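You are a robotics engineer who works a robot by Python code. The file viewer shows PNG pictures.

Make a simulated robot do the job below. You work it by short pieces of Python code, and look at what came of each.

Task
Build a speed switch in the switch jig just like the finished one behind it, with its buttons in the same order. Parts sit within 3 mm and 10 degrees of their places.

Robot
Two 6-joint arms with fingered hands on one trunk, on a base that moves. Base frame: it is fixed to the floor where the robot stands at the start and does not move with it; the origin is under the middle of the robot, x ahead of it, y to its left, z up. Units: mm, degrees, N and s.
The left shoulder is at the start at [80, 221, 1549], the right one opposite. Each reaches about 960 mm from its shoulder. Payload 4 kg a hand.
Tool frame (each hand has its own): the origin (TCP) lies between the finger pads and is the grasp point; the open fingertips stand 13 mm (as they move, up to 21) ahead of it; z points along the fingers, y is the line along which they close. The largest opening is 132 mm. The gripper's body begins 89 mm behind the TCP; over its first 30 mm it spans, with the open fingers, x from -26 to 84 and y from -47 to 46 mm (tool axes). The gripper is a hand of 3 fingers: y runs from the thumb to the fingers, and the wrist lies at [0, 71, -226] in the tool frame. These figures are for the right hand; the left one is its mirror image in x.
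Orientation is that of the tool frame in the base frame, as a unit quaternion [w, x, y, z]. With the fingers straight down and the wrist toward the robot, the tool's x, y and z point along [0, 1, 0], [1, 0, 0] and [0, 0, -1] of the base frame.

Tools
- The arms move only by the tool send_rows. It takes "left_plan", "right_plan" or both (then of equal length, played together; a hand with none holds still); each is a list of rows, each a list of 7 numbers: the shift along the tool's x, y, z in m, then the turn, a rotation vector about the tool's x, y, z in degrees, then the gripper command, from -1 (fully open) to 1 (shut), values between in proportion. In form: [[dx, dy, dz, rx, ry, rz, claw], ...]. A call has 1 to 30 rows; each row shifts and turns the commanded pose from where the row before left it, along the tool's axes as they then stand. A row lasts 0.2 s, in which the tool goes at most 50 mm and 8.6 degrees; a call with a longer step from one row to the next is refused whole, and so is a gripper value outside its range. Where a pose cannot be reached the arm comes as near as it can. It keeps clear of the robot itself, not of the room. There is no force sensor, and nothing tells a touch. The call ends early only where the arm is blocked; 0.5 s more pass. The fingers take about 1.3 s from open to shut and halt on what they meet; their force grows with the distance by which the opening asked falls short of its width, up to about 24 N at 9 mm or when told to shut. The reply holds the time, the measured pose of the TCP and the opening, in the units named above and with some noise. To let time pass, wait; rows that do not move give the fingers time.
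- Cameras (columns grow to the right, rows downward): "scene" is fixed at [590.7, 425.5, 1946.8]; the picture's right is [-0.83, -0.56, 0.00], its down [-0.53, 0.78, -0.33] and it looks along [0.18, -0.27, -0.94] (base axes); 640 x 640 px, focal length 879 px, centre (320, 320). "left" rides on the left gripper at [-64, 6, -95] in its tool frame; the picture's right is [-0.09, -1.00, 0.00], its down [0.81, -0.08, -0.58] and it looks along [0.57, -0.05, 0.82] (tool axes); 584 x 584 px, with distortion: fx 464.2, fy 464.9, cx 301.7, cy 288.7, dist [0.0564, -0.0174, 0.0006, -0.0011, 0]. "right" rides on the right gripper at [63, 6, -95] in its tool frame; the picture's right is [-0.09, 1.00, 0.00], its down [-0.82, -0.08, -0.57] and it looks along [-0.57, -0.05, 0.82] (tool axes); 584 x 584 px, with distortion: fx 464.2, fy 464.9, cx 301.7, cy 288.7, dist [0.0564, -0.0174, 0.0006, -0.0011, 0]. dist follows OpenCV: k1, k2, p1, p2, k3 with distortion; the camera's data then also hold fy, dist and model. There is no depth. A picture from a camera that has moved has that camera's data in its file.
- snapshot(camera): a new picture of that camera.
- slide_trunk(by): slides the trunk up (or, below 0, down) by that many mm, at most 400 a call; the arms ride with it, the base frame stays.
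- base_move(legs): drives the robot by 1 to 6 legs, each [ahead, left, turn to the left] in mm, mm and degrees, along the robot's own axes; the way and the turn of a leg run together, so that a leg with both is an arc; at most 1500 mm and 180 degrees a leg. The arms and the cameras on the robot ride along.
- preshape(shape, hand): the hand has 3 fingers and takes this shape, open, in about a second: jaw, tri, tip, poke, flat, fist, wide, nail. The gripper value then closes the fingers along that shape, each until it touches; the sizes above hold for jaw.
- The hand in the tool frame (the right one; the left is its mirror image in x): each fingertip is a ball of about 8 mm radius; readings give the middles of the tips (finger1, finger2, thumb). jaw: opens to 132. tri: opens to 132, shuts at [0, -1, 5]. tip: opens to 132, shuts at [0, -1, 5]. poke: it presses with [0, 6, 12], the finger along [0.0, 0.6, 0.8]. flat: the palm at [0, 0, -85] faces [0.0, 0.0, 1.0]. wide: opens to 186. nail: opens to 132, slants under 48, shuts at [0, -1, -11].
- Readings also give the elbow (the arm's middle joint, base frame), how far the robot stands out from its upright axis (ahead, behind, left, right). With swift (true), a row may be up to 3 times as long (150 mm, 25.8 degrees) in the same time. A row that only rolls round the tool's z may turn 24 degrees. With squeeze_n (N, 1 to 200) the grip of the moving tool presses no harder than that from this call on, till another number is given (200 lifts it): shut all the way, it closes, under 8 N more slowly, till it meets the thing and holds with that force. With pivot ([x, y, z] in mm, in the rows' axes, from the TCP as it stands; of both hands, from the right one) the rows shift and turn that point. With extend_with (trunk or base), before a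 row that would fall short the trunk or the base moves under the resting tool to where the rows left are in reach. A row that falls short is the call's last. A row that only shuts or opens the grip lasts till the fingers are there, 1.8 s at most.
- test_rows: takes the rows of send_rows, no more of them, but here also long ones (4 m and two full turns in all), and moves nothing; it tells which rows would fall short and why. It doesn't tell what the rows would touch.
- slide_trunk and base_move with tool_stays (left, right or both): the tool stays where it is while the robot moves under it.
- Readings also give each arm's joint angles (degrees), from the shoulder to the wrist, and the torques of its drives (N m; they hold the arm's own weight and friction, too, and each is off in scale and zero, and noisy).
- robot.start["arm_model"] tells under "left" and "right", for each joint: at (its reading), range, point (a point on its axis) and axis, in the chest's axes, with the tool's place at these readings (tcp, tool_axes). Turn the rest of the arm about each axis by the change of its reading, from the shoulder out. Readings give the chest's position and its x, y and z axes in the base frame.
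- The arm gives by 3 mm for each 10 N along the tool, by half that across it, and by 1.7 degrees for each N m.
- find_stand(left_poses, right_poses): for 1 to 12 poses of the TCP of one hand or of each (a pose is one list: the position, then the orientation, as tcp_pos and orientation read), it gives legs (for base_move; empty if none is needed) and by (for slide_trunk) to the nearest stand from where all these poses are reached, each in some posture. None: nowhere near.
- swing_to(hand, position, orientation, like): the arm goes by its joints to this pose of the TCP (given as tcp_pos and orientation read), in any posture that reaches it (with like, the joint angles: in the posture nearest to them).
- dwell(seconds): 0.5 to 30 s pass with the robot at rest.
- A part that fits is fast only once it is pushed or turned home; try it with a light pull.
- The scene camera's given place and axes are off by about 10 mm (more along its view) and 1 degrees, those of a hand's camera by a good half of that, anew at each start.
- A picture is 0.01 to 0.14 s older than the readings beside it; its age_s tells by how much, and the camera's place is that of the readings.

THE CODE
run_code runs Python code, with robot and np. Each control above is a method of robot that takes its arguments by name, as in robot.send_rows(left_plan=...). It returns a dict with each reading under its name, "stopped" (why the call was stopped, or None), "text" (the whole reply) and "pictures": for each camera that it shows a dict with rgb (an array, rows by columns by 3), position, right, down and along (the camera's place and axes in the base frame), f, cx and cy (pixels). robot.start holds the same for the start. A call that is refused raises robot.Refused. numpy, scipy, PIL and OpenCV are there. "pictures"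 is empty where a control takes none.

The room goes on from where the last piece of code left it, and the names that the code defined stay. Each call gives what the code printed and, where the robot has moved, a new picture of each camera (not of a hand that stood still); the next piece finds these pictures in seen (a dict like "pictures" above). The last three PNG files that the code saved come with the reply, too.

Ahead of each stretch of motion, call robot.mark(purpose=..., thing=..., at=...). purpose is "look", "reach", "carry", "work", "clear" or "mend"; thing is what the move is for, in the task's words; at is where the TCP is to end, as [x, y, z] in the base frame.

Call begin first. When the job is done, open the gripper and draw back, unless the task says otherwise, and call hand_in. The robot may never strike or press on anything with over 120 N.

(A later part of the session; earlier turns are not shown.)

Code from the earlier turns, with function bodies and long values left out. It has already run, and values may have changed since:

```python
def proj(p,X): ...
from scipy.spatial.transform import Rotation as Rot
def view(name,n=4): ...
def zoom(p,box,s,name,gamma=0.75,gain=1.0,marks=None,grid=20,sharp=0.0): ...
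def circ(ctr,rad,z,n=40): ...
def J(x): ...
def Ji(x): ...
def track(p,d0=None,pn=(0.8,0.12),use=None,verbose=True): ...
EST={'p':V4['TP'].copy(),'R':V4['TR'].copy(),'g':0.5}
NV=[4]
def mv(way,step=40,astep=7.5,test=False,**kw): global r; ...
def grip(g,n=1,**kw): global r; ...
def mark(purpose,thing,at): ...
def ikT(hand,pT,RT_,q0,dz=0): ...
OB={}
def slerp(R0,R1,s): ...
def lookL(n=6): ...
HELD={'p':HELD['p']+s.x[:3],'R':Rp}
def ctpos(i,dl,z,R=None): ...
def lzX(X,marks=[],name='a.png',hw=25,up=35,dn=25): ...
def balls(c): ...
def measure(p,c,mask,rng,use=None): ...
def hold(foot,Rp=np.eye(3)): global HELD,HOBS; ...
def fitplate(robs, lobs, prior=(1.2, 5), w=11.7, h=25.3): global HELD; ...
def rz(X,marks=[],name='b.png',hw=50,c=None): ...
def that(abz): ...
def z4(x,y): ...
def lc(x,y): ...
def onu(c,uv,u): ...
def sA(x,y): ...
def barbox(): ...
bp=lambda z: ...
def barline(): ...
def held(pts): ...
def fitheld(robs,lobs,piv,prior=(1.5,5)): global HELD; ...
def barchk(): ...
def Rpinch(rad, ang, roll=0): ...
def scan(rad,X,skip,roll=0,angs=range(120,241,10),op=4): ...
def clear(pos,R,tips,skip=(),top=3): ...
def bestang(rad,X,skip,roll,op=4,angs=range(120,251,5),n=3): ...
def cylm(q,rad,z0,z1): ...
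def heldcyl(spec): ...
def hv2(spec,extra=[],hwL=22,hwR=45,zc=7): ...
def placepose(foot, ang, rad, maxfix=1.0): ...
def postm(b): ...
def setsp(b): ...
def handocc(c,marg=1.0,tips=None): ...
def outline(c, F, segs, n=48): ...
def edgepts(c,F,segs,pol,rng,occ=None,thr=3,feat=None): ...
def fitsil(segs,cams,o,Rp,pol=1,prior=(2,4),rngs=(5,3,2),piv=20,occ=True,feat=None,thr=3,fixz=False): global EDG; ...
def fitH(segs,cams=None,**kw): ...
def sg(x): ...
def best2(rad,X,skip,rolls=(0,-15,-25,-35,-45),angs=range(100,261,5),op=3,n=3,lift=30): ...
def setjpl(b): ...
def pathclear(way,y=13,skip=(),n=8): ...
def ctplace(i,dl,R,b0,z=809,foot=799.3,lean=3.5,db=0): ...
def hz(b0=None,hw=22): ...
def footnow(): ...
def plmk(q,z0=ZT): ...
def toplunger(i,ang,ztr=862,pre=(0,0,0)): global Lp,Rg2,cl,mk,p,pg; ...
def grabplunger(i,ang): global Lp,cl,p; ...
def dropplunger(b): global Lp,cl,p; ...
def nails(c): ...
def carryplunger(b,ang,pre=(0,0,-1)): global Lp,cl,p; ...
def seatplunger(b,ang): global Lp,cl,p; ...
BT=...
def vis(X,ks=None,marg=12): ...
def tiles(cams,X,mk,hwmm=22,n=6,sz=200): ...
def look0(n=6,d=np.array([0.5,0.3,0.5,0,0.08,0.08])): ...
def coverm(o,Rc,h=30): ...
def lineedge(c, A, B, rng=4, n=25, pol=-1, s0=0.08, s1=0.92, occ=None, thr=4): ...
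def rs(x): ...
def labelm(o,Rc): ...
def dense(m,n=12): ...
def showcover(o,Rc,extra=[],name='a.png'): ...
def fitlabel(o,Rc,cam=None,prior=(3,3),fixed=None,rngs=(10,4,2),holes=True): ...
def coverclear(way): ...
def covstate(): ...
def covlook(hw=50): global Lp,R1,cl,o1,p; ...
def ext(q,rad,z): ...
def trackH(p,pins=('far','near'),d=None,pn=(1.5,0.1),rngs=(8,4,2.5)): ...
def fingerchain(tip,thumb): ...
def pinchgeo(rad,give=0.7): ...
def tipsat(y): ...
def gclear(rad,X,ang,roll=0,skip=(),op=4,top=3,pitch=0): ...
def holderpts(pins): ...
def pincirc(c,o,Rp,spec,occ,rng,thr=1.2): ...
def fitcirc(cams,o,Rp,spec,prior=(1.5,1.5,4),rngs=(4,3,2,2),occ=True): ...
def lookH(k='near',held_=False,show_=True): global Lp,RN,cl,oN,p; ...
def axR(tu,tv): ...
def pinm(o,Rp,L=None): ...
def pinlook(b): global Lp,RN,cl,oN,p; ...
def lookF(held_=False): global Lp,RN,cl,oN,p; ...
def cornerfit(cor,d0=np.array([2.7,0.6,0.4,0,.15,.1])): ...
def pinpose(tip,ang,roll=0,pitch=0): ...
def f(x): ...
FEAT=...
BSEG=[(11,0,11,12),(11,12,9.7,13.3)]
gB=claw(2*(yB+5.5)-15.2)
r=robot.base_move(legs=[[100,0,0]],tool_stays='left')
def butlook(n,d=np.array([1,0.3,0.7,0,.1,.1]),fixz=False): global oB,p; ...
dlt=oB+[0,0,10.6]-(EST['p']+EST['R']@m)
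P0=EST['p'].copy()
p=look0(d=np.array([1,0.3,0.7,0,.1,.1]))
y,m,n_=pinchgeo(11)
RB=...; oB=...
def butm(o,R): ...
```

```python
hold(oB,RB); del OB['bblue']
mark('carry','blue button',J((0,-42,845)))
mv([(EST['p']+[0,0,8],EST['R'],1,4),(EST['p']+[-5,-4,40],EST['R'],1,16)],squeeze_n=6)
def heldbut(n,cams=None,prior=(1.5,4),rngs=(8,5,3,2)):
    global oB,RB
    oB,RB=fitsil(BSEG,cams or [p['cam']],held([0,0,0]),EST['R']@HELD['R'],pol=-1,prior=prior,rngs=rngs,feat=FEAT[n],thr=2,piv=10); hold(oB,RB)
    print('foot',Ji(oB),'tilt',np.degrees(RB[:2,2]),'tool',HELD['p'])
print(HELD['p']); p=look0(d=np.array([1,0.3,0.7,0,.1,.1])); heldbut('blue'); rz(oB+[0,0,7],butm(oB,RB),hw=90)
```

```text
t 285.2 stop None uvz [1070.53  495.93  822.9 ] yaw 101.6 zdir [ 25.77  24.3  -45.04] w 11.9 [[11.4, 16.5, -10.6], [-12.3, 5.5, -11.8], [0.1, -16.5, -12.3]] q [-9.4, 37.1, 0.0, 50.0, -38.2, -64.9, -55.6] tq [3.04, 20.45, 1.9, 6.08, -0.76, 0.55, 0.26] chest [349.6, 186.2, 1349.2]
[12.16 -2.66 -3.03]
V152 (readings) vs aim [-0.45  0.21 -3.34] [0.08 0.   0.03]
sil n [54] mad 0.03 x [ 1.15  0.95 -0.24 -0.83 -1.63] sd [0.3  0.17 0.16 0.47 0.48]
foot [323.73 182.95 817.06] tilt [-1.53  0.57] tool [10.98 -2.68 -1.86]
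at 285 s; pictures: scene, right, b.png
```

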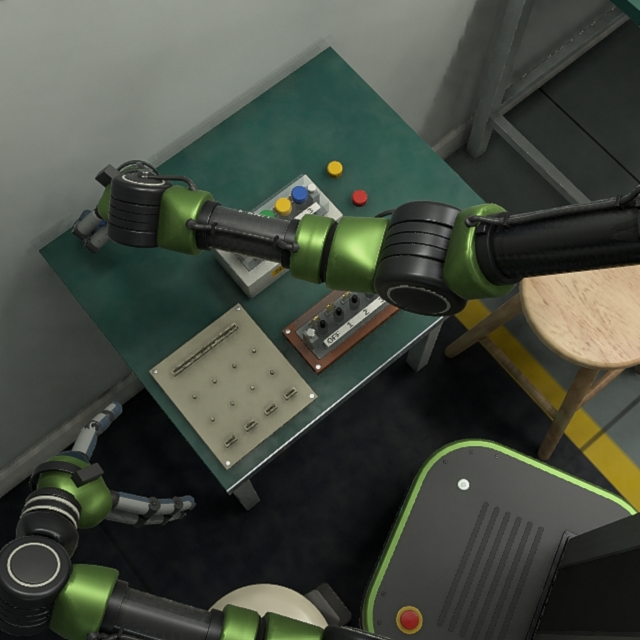

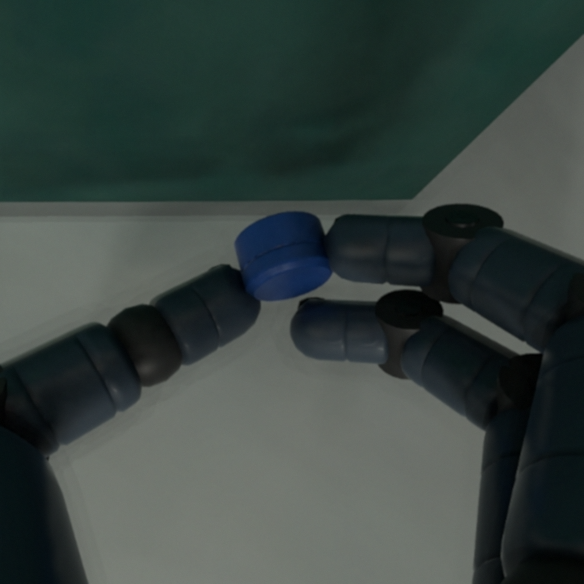

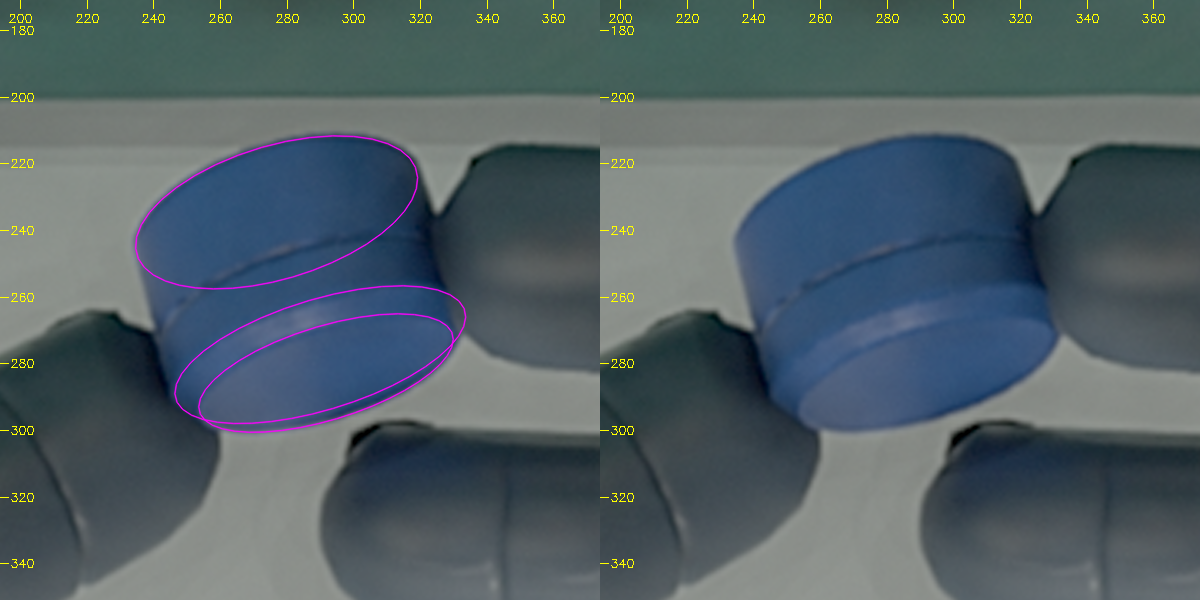

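```python
tpb=np.array([[11.7,16.5,-11],[-12,5.5,-11.8],[0,-16.5,-12.3]])
for ang in (140,150,165,180):
    Ph,Rh=placepose(J((0,-42,836)),ang,11); q,e=ikT('right',Ph+[0,0,15],Rh,r['right_joint angles'])
    print(ang,clear(Ph,Rh,tpb,top=3),clear(Ph,Rh,tipsat(21),top=3),q.round(),round(e,1))
Ph,Rh=placepose(J((0,-42,851)),150,11)
P0,R0=EST['p'].copy(),EST['R'].copy()
way=[(P0+[-25,-20,60],R0,1,45),(np.array([990,425,930.]),slerp(R0,Rh,0.2),1,45),(np.array([820,305,926.]),slerp(R0,Rh,0.9),1,45),(Ph+[12,6,28],Rh,1,40),(Ph+[0,0,8],Rh,1,20),(Ph,Rh,1,8)]
print(pathclear(way,y=17)); mv(way,test=True)
```

```text
140 [(3.7, 'jpin-63'), (5.6, 'cover'), (5.8, 'jpls-42')] [(3.6, 'jpin-63'), (4.9, 'cover'), (8.0, 'jpls-14')] [ -5. -27.   0. 132. -28. -75. -77.] 0.0
150 [(5.6, 'cover'), (5.8, 'jpls-42'), (6.2, 'jpin-63')] [(4.9, 'cover'), (6.8, 'jpin-63'), (7.6, 'jpls-14')] [  1. -27.   0. 132. -19. -69. -92.] 0.0
165 [(5.6, 'cover'), (5.8, 'jpls-42'), (10.0, 'jpin-63')] [(4.9, 'cover'), (9.5, 'jpls-14'), (10.5, 'jpls-42')] [  10.  -25.    0.  131.   -3.  -65. -116.] 0.0
180 [(5.6, 'cover'), (5.8, 'jpls-42'), (10.2, 'jpls-14')] [(4.9, 'cover'), (10.5, 'jpls-42'), (12.7, 'jpls-14')] [  16.  -21.    0.  129.   12.  -68. -138.] 0.0
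[(19.7, 'wall'), (25.8, 'sample'), (29.6, 'sample'), (36.7, 'jpls-42'), (18.9, 'jpls-42'), (13.0, 'jpls-42')]
14 every row is in reach
right fingertips at the last pose, as now bent (base frame): [[771.0, 56.0, 862.0], [794.0, 52.0, 874.0], [795.0, 30.0, 862.0]]
at 285 s; pictures: scene
```

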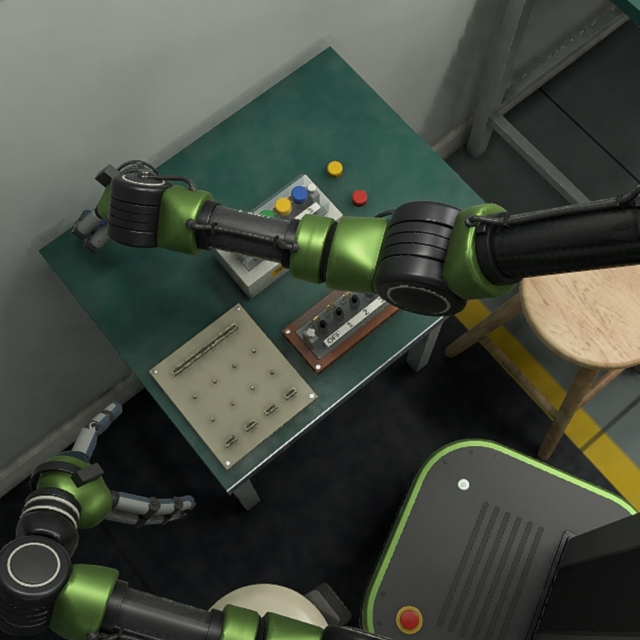

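```python
mv(way,squeeze_n=6)
def lookR(starts=None):
    global p
    NV[0]+=1; p=view('V%d'%NV[0],4); best=None
    for d0 in (starts or [DL]):
        q=track(dict(p),d0=np.array(d0,float),pn=(2.0,0.25),verbose=False); idx,E,e=q['fit']; sc=(np.abs(e)<0.7).sum()
        if best is None or sc>best[0]: best=(sc,q)
    p=track(p,d0=best[1]['d'],pn=(2.0,0.25)); print('inl',best[0],'vs aim',p['TP']-EST['p'],np.degrees(Rot.from_matrix(p['TR']@EST['R'].T).as_rotvec()))
    EST['p'],EST['R']=p['TP'].copy(),p['TR'].copy(); return p
p=lookR([[du,dv,1,0,.1,.1] for du in (-3,-1,1) for dv in (-2,0,2)]); DL=p['d'].copy()
Lp=lookL(); cl=Lp['cam']
heldbut('blue',[p['cam'],cl])
stem=lambda b,a=0:[J(circ((a,b),2.7,844.3)),J(circ((a,b),3.6,842.8))]
mk=butm(oB,RB)+stem(-42)
zoom(p,(0,0,584,584),2,'c.png',gamma=0.7,marks=[proj(p['cam'],dense(m)) for m in mk+stem(-14)+stem(14)+stem(42)],grid=50)
rz(oB,mk,hw=75); lzX(oB,mk,name='a.png',hw=22,up=22,dn=22)
```

```text
t 288.6 stop None uvz [746.06 271.28 857.9 ] yaw 118.5 zdir [ 16.15  31.13 -45.31] w 10.9 [[11.4, 15.9, -10.8], [-12.0, 4.4, -13.0], [0.1, -16.5, -12.3]] q [1.6, -27.3, 0.0, 132.7, -18.8, -68.6, -92.4] tq [3.11, 0.37, 1.68, 6.16, -0.57, 0.87, 0.2] chest [347.4, 184.5, 1348.9]
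track n 242 mad 0.41 d [ 0.61  0.26  1.85 -0.01  0.08 -0.06] TCP [746.28 270.52 857.41] sd [0.24 0.12 0.21]
inl 161 vs aim [-0.18  0.18  1.08] [0.22 0.16 0.01]
L track 529 mad 0.26 [ 1.42 -1.01  1.41  0.22  0.27 -0.19]
sil n [56, 17] mad 0.49 x [-1.44 -1.16  0.29 -1.05  0.9 ] sd [0.24 0.23 0.16 0.52 0.5 ]
foot [ -1.8  -43.12 852.36] tilt [1.07 0.83] tool [12.54 -2.44 -3.26]
at 289 s; pictures: scene, right, c.png, b.png, a.png
```

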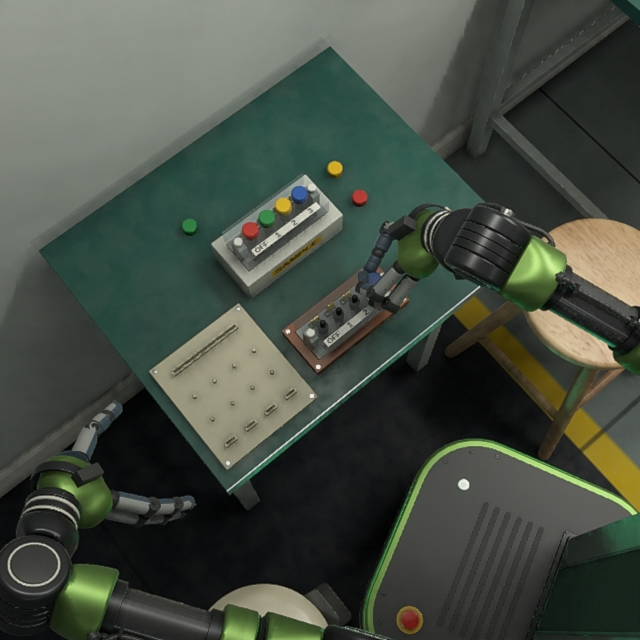

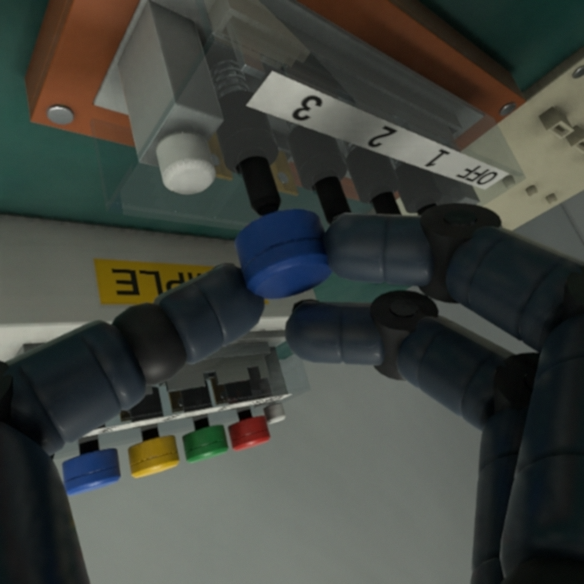

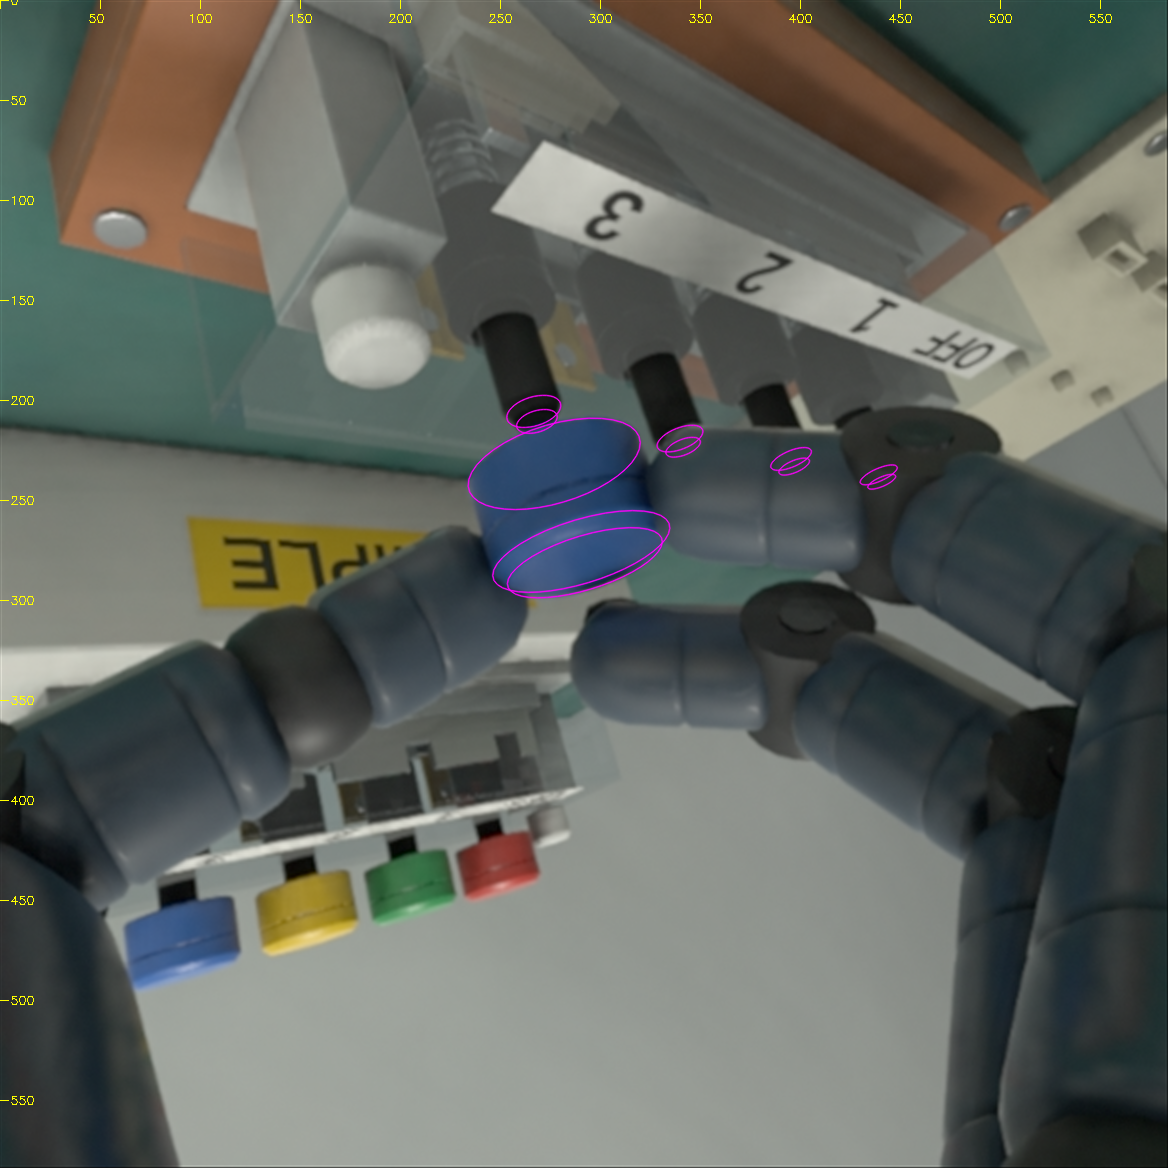

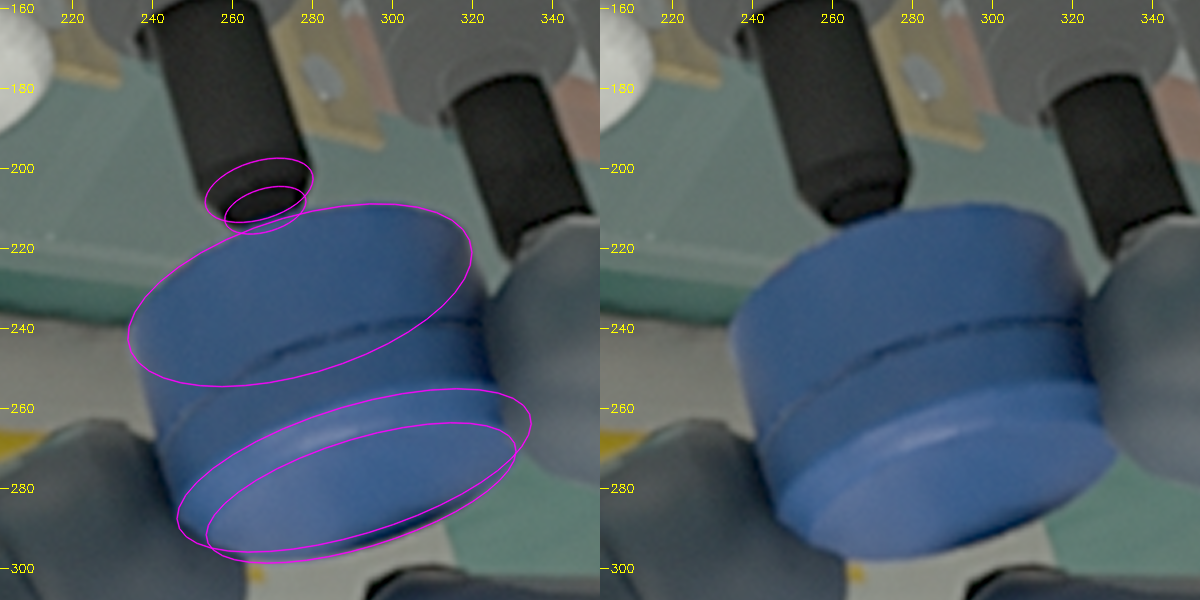

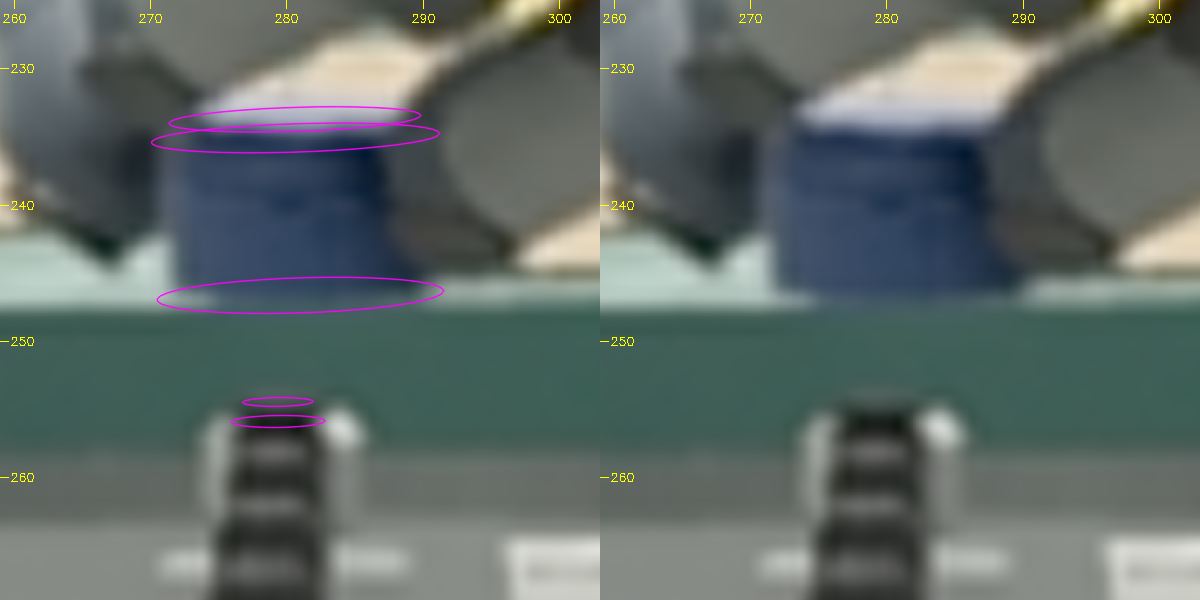

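```python
A=Lp['rgb'][::-1,::-1]
print(np.arange(267,295))
for ch in (0,1,2):
    print('ch',ch)
    for yy in (238,242,244,245,246,247): print(yy,A[yy,267:295,ch].round().astype(int))
print('px/mm',np.linalg.norm(proj(cl,J((1,-42,855)))-proj(cl,J((0,-42,855)))),583-proj(cl,J((0,-42,853))),583-proj(cl,J((0,-42,843))))
for yy in (255,256): print(yy,A[yy,272:287,1].round().astype(int))
c=p['cam']
for rr in (10.5,10.75,11):
    SEG=[(rr,0,rr,11.9),(rr,11.9,rr-1.4,13.4)]
    o,R=fitsil(SEG,[c],oB,RB,pol=-1,prior=(5,3),rngs=(5,3,2),feat=FEAT['blue'],thr=2,piv=10); print(rr,Ji(o),np.degrees(R[:2,2]),(o+R[:,2]*10.8-EST['p'])@EST['R'],583-proj(cl,o))
```

```text
[267 268 269 270 271 272 273 274 275 276 277 278 279 280 281 282 283 284 285 286 287 288 289 290 291 292 293 294]
ch 0
238 [16 10  8 12 30 31 22 19 20 19 20 22 19 17 17 15 12  7  4  2  5 23 24 25 25 35 52 56]
242 [18 18 20 39 54 37 28 27 24 22 21 20 19 18 17 13 11 12 10  9 11 21 26 28 29 29 28 25]
244 [ 29  70 145 160 122  48  27  26  25  23  21  20  18  18  17  16  14  16  12  11  10  10  16  22  23  22  22  23]
245 [ 96 115 151 157 124  50  26  26  24  23  21  21  19  18  17  16  15  16  14  11   9   8   8  18  32  39  37  37]
246 [136 138 143 145 125  64  38  32  25  23  21  21  19  18  17  16  15  17  15  14  12  13  14  38  76 101 100  99]
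247 [118 119 120 124 119  96  82  68  43  32  30  29  26  26  25  24  23  28  28  28  32  35  35  53  73  82  82  82]
ch 1
238 [21 15 13 17 37 40 33 30 30 30 31 32 30 28 27 25 22 16 12  8 10 28 29 30 30 39 56 59]
242 [23 26 30 50 65 48 39 38 36 34 33 32 31 30 29 24 21 23 20 18 17 25 27 28 30 30 30 27]
244 [ 42  86 165 180 141  63  39  38  37  35  33  33  31  30  30  29  26  27  23  21  18  16  21  26  27  26  26  27]
245 [116 137 175 180 144  66  38  38  36  35  34  33  32  31  30  29  27  27  25  22  19  16  16  25  39  47  45  46]
246 [161 163 169 170 147  82  53  47  39  36  34  34  32  31  31  30  28  29  27  26  24  24  25  50  89 115 116 116]
247 [144 144 146 148 142 116 100  86  60  48  47  45  42  42  42  41  40  43  44  44  48  52  53  72  93 103 103 104]
ch 2
238 [22 16 16 22 46 55 51 49 50 49 50 51 48 46 45 42 38 31 24 18 17 32 32 32 30 37 51 54]
242 [23 25 29 50 68 59 56 58 56 54 54 53 52 51 50 45 41 40 36 32 28 30 28 26 27 27 27 24]
244 [ 36  79 157 173 139  70  55  58  57  56  55  54  52  52  51  50  46  46  41  37  32  27  27  28  26  23  22  23]
245 [108 127 164 172 141  71  52  56  56  56  55  54  53  51  50  49  47  46  43  38  32  27  24  28  38  44  40  41]
246 [151 153 158 160 142  84  62  60  55  55  54  53  51  50  49  47  45  46  43  39  36  33  31  52  87 110 108 107]
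247 [134 135 136 139 135 114 103  92  69  60  59  57  54  54  53  50  49  53  53  52  53  55  53  69  88  95  94  94]
px/mm 0.9585316006341602 [279.24 246.12] [279.36 255.68]
255 [49 48 46 53 46 30 26 28 27 26 33 67 90 56 45]
256 [ 48  44  56  94  73  25   9   8   8   8  43 132 181 111  52]
sil n [58] mad 0.22 x [-1.27 -1.3   0.7  -0.6  -0.  ] sd [0.23 0.24 0.17 0.49 0.49]
10.5 [ -3.08 -44.51 853.07] [1.06 1.43] [  7.31   0.17 -13.29] [282.21 245.77]
sil n [58] mad 0.24 x [-0.02  0.01 -0.12 -0.03 -0.69] sd [0.24 0.24 0.17 0.5  0.5 ]
10.75 [ -1.71 -43.12 852.25] [0.37 0.86] [  6.32   0.03 -11.59] [280.89 246.71]
sil n [57] mad 0.25 x [ 1.29  1.38 -0.99  0.76 -1.31] sd [0.26 0.26 0.18 0.52 0.52]
11 [ -0.27 -41.62 851.37] [-0.24  0.07] [ 5.28 -0.13 -9.79] [279.51 247.72]
at 289 s; pictures: none, as the robot has not moved
```

```python
BSEG=[(10.75,0,10.75,11.9),(10.75,11.9,9.35,13.4)]
def butm(o,R): return [np.array(k)@R.T+o for k in (circ((0,0),10.75,0),circ((0,0),10.75,11.9),circ((0,0),9.35,13.4))]+[(o)[None]]
heldbut('blue',[p['cam']],prior=(0.5,2)); hold(oB+[-0.15,-0.15,0.1],RB)
SS=[(3.6,-12,3.6,-1.5),(3.6,-1.5,2.7,0)]
oS,RS=fitsil(SS,[p['cam']],J((0,-42.5,844.3)),np.eye(3),pol=1,prior=(0.25,2),piv=-3); print('stem',Ji(oS),np.degrees(RS[:2,2]))
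ST={-42:Ji(oS)[:2]}
def stemm(b): return [J(circ(ST[b],2.7,844.3)),J(circ(ST[b],3.6,842.8)),J(circ(ST[b],3.6,836)),J(np.array([[*ST[b],844.3]]))]
def blook(n,b,fit=True):
    global p,Lp,cl,DL,oB,RB
    p=lookR([DL,DL+[1,0,0,0,0,0],DL-[1,0,0,0,0,0],DL+[0,1,0,0,0,0],DL-[0,1,0,0,0,0]]); Lp=lookL(); cl=Lp['cam']
    if fit: heldbut(n,[p['cam']],prior=(0.3,2),rngs=(5,3,2))
    else: oB,RB=held([0,0,0]),EST['R']@HELD['R']
    print('foot - stem',Ji(oB)-np.r_[ST[b],844.3])
    mk=butm(oB,RB)+stemm(b); rz(oB,mk,hw=70); lzX(oB,mk,name='a.png',hw=22,up=22,dn=22)
dl=J((*ST[-42],846.8))-held([0,0,0]); print(dl)
mv([(EST['p']+dl,EST['R'],1,3)],squeeze_n=6)
blook('blue',-42)
```

```text
sil n [58] mad 0.24 x [-0.02 -0.01 -0.11  0.   -0.61] sd [0.19 0.2  0.14 0.47 0.47]
foot [ -1.72 -43.13 852.25] tilt [0.46 0.83] tool [12.55 -2.53 -3.15]
sil n [61] mad 0.26 x [-0.64 -0.21 -0.04 -5.95  6.46] sd [0.24 0.25 0.18 2.18 2.16]
stem [ -0.3  -42.4  844.22] [6.43 5.93]
[ 1.56  0.89 -5.55]
t 289.7 stop None uvz [747.6  271.73 851.9 ] yaw 118.5 zdir [ 16.15  31.13 -45.31] w 10.9 [[11.4, 15.9, -10.8], [-12.0, 4.4, -13.0], [0.1, -16.5, -12.3]] q [1.5, -27.0, 0.0, 131.6, -18.9, -67.8, -92.0] tq [4.04, 0.34, 1.33, 5.64, -0.48, 0.88, 0.29] chest [347.3, 184.5, 1348.9]
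track n 222 mad 0.61 d [ 0.25  0.98  0.74 -0.    0.04 -0.21] TCP [748.32 271.82 851.58] sd [0.25 0.11 0.21]
inl 131 vs aim [ 0.48  0.41 -0.28] [-0.03 -0.17 -0.15]
L track 531 mad 0.27 [ 1.4  -0.97  1.26  0.22  0.27 -0.18]
sil n [58] mad 0.34 x [ 0.04  0.13 -0.13  0.18 -0.97] sd [0.16 0.17 0.12 0.51 0.53]
foot [  0.38 -41.82 846.38] tilt [-0.68  0.68] tool [12.52 -2.57 -3.11]
foot - stem [0.68 0.58 2.08]
at 290 s; pictures: scene, right, b.png, a.png
```

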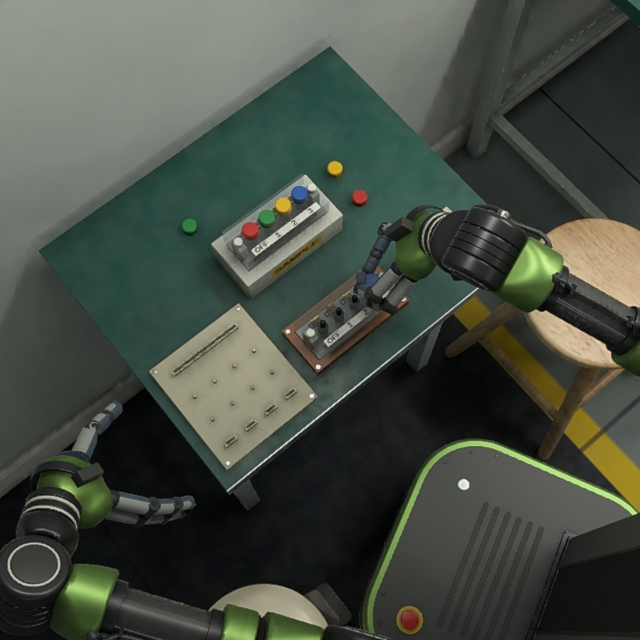

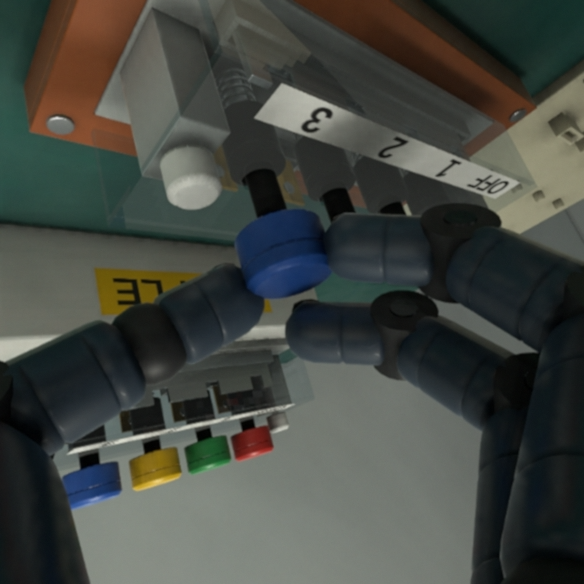

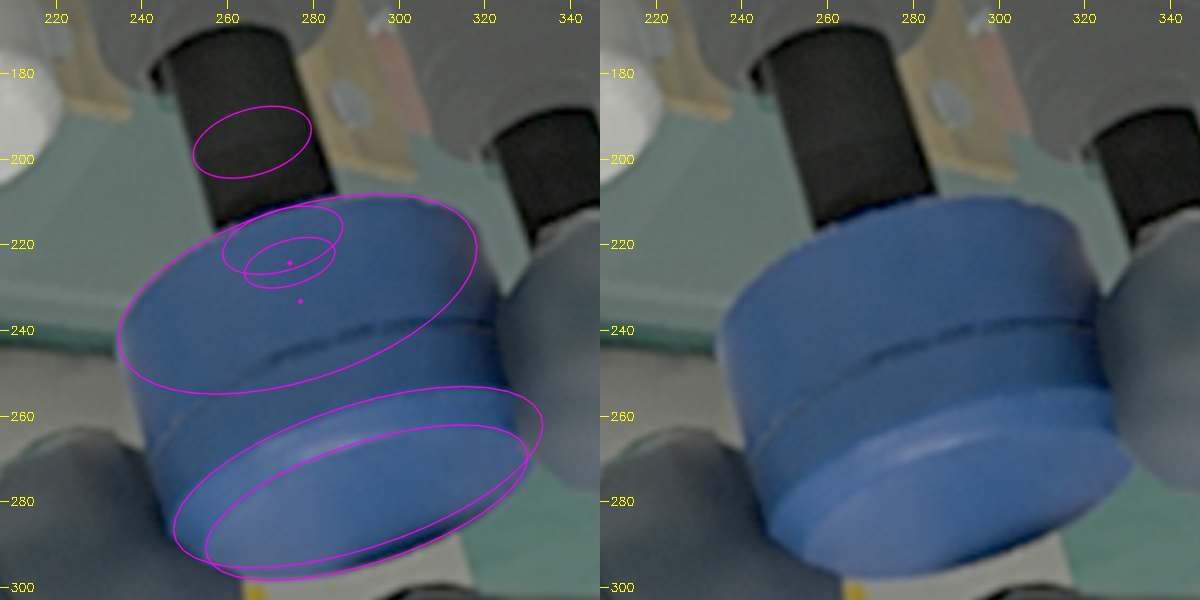

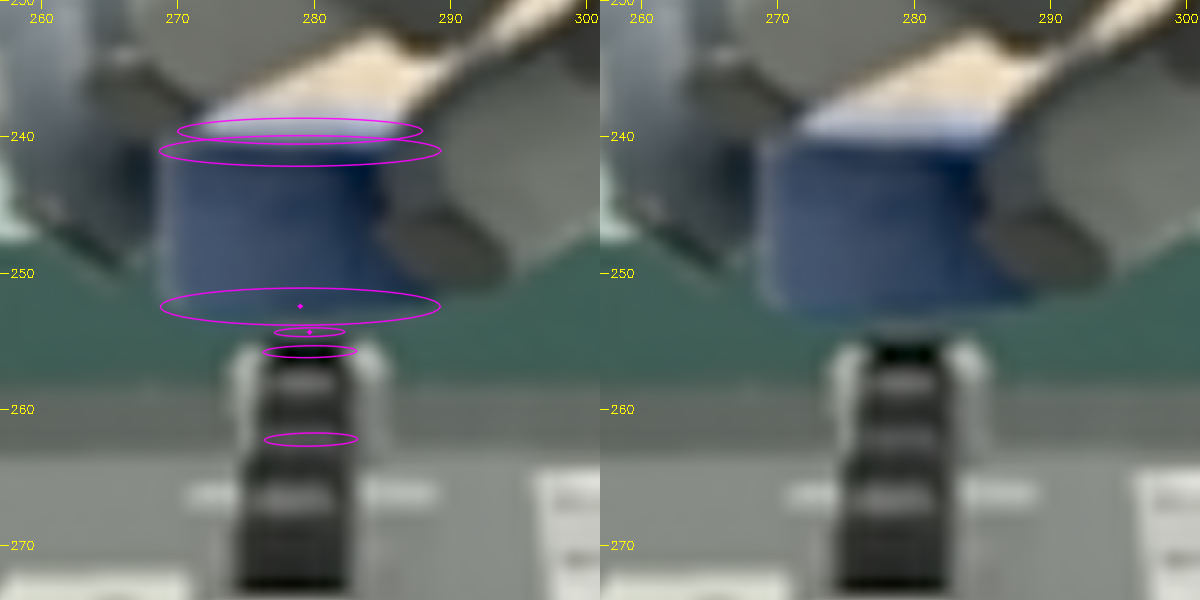

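```python
pPrev=p
mv([(EST['p']+[-0.45,-0.5,-1.2],EST['R'],1,2),(EST['p']+[-0.45,-0.5,-5.2],EST['R'],1,2)],squeeze_n=6)
blook('blue',-42)
zoom(p,(150,20,400,310),4,'c.png',gamma=0.6,sharp=1,grid=20,marks=[proj(p['cam'],J(circ((0,-42),7,z))) for z in (827,)])
```

```text
t 290.6 stop None uvz [746.43 271.08 846.5 ] yaw 118.5 zdir [ 16.15  31.13 -45.31] w 10.9 [[11.4, 15.9, -10.8], [-12.0, 4.4, -13.0], [0.1, -16.5, -12.3]] q [1.5, -27.2, 0.0, 130.8, -19.1, -66.9, -91.6] tq [3.6, -0.89, 1.53, 6.58, -0.43, 0.82, 0.22] chest [347.3, 184.5, 1348.9]
track n 235 mad 0.60 d [-0.52  0.07  1.47  0.01  0.04 -0.12] TCP [747.76 271.45 846.07] sd [0.23 0.1  0.2 ]
inl 141 vs aim [-0.12  0.13 -0.32] [0.02 0.05 0.02]
L track 530 mad 0.27 [ 1.49 -0.94  1.25  0.22  0.27 -0.18]
sil n [58] mad 0.31 x [ 0.14  0.16 -0.12  0.35 -0.46] sd [0.17 0.17 0.12 0.54 0.56]
foot [  0.03 -41.97 840.74] tilt [-1.08  0.31] tool [12.34 -2.59 -2.83]
foot - stem [ 0.33  0.44 -3.56]
at 291 s; pictures: scene, right, b.png, a.png, c.png
```

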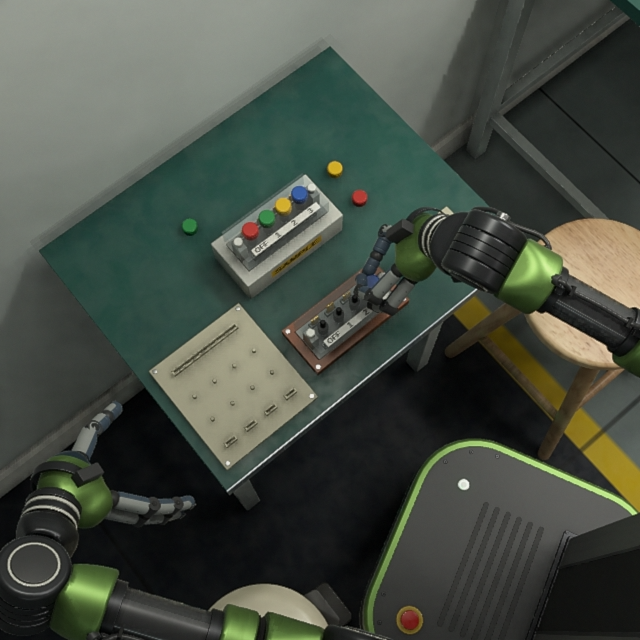

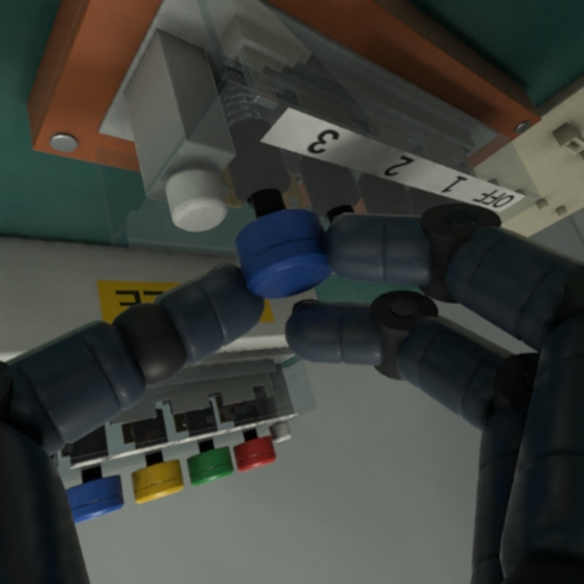

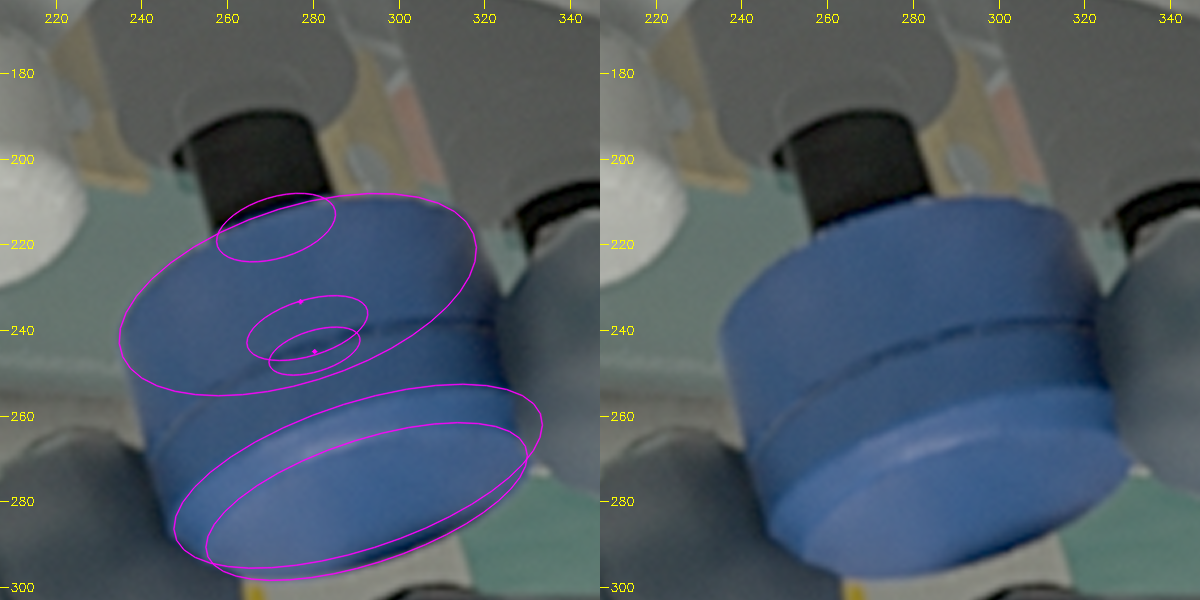

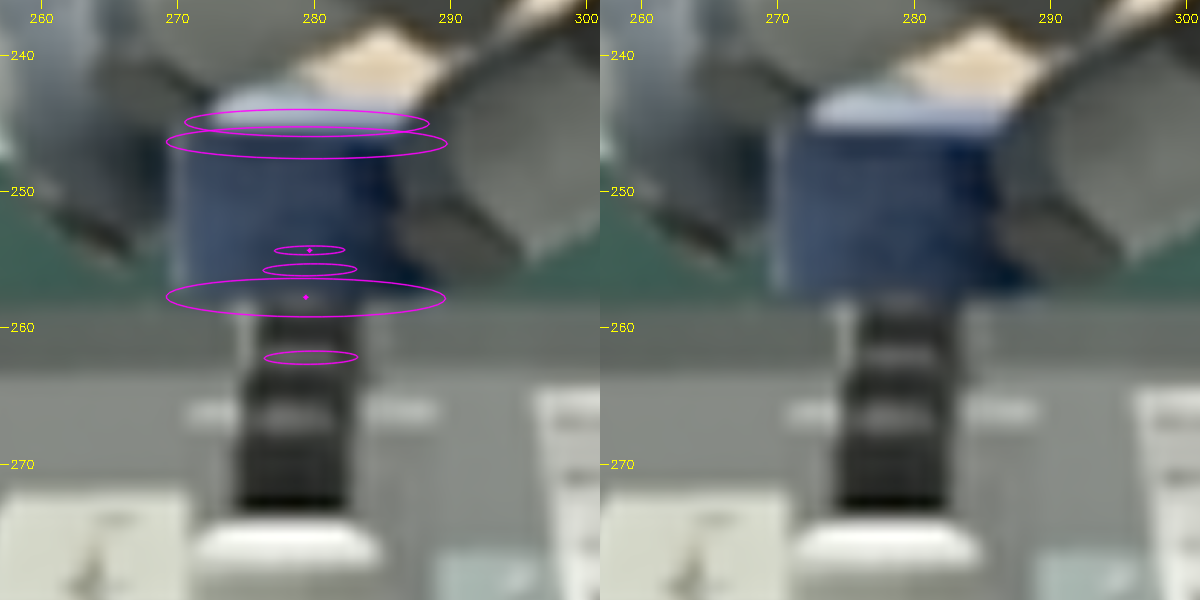

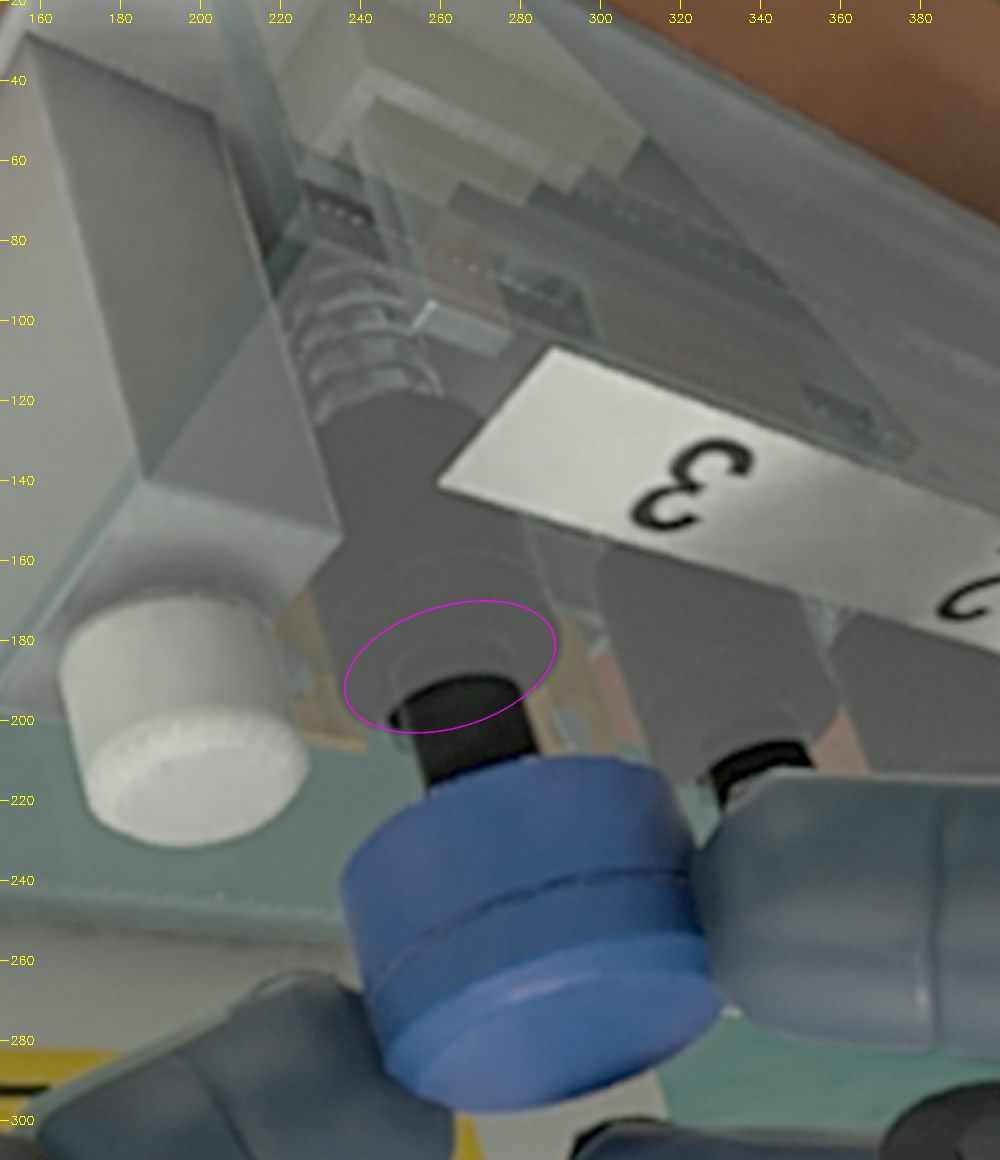

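```python
mv([(EST['p']+[-0.2,-0.3,-5.2],EST['R'],1,1.8)],squeeze_n=6)
blook('blue',-42)
zoom(p,(150,20,400,310),4,'c.png',gamma=0.6,sharp=1,grid=20,marks=[proj(p['cam'],J(circ((0,-42),7,z))) for z in (827,)])
```

```text
t 292.2 stop None uvz [747.04 271.15 840.  ] yaw 118.5 zdir [ 16.06  31.07 -45.39] w 10.8 [[11.4, 15.9, -10.8], [-11.8, 4.7, -13.1], [0.1, -16.5, -12.3]] q [1.6, -27.2, 0.0, 129.9, -19.2, -66.0, -91.4] tq [3.97, 0.12, 1.38, 5.55, -0.35, 0.77, 0.22] chest [347.3, 184.5, 1348.9]
track n 199 mad 0.35 d [ 0.66  1.57 -0.26 -0.   -0.2  -0.05] TCP [748.9  273.2  839.72] sd [0.25 0.1  0.22]
inl 144 vs aim [ 1.35  2.04 -1.15] [ 0.03 -0.24  0.16]
L track 528 mad 0.27 [ 1.48 -0.97  1.3   0.23  0.26 -0.18]
sil n [57] mad 0.46 x [ 0.24  0.09  0.05  1.09 -0.35] sd [0.18 0.17 0.12 0.58 0.63]
foot [  1.54 -39.97 834.41] tilt [-1.67 -0.82] tool [11.97 -2.59 -2.63]
foot - stem [ 1.84  2.44 -9.89]
at 292 s; pictures: scene, right, b.png, a.png, c.png
```

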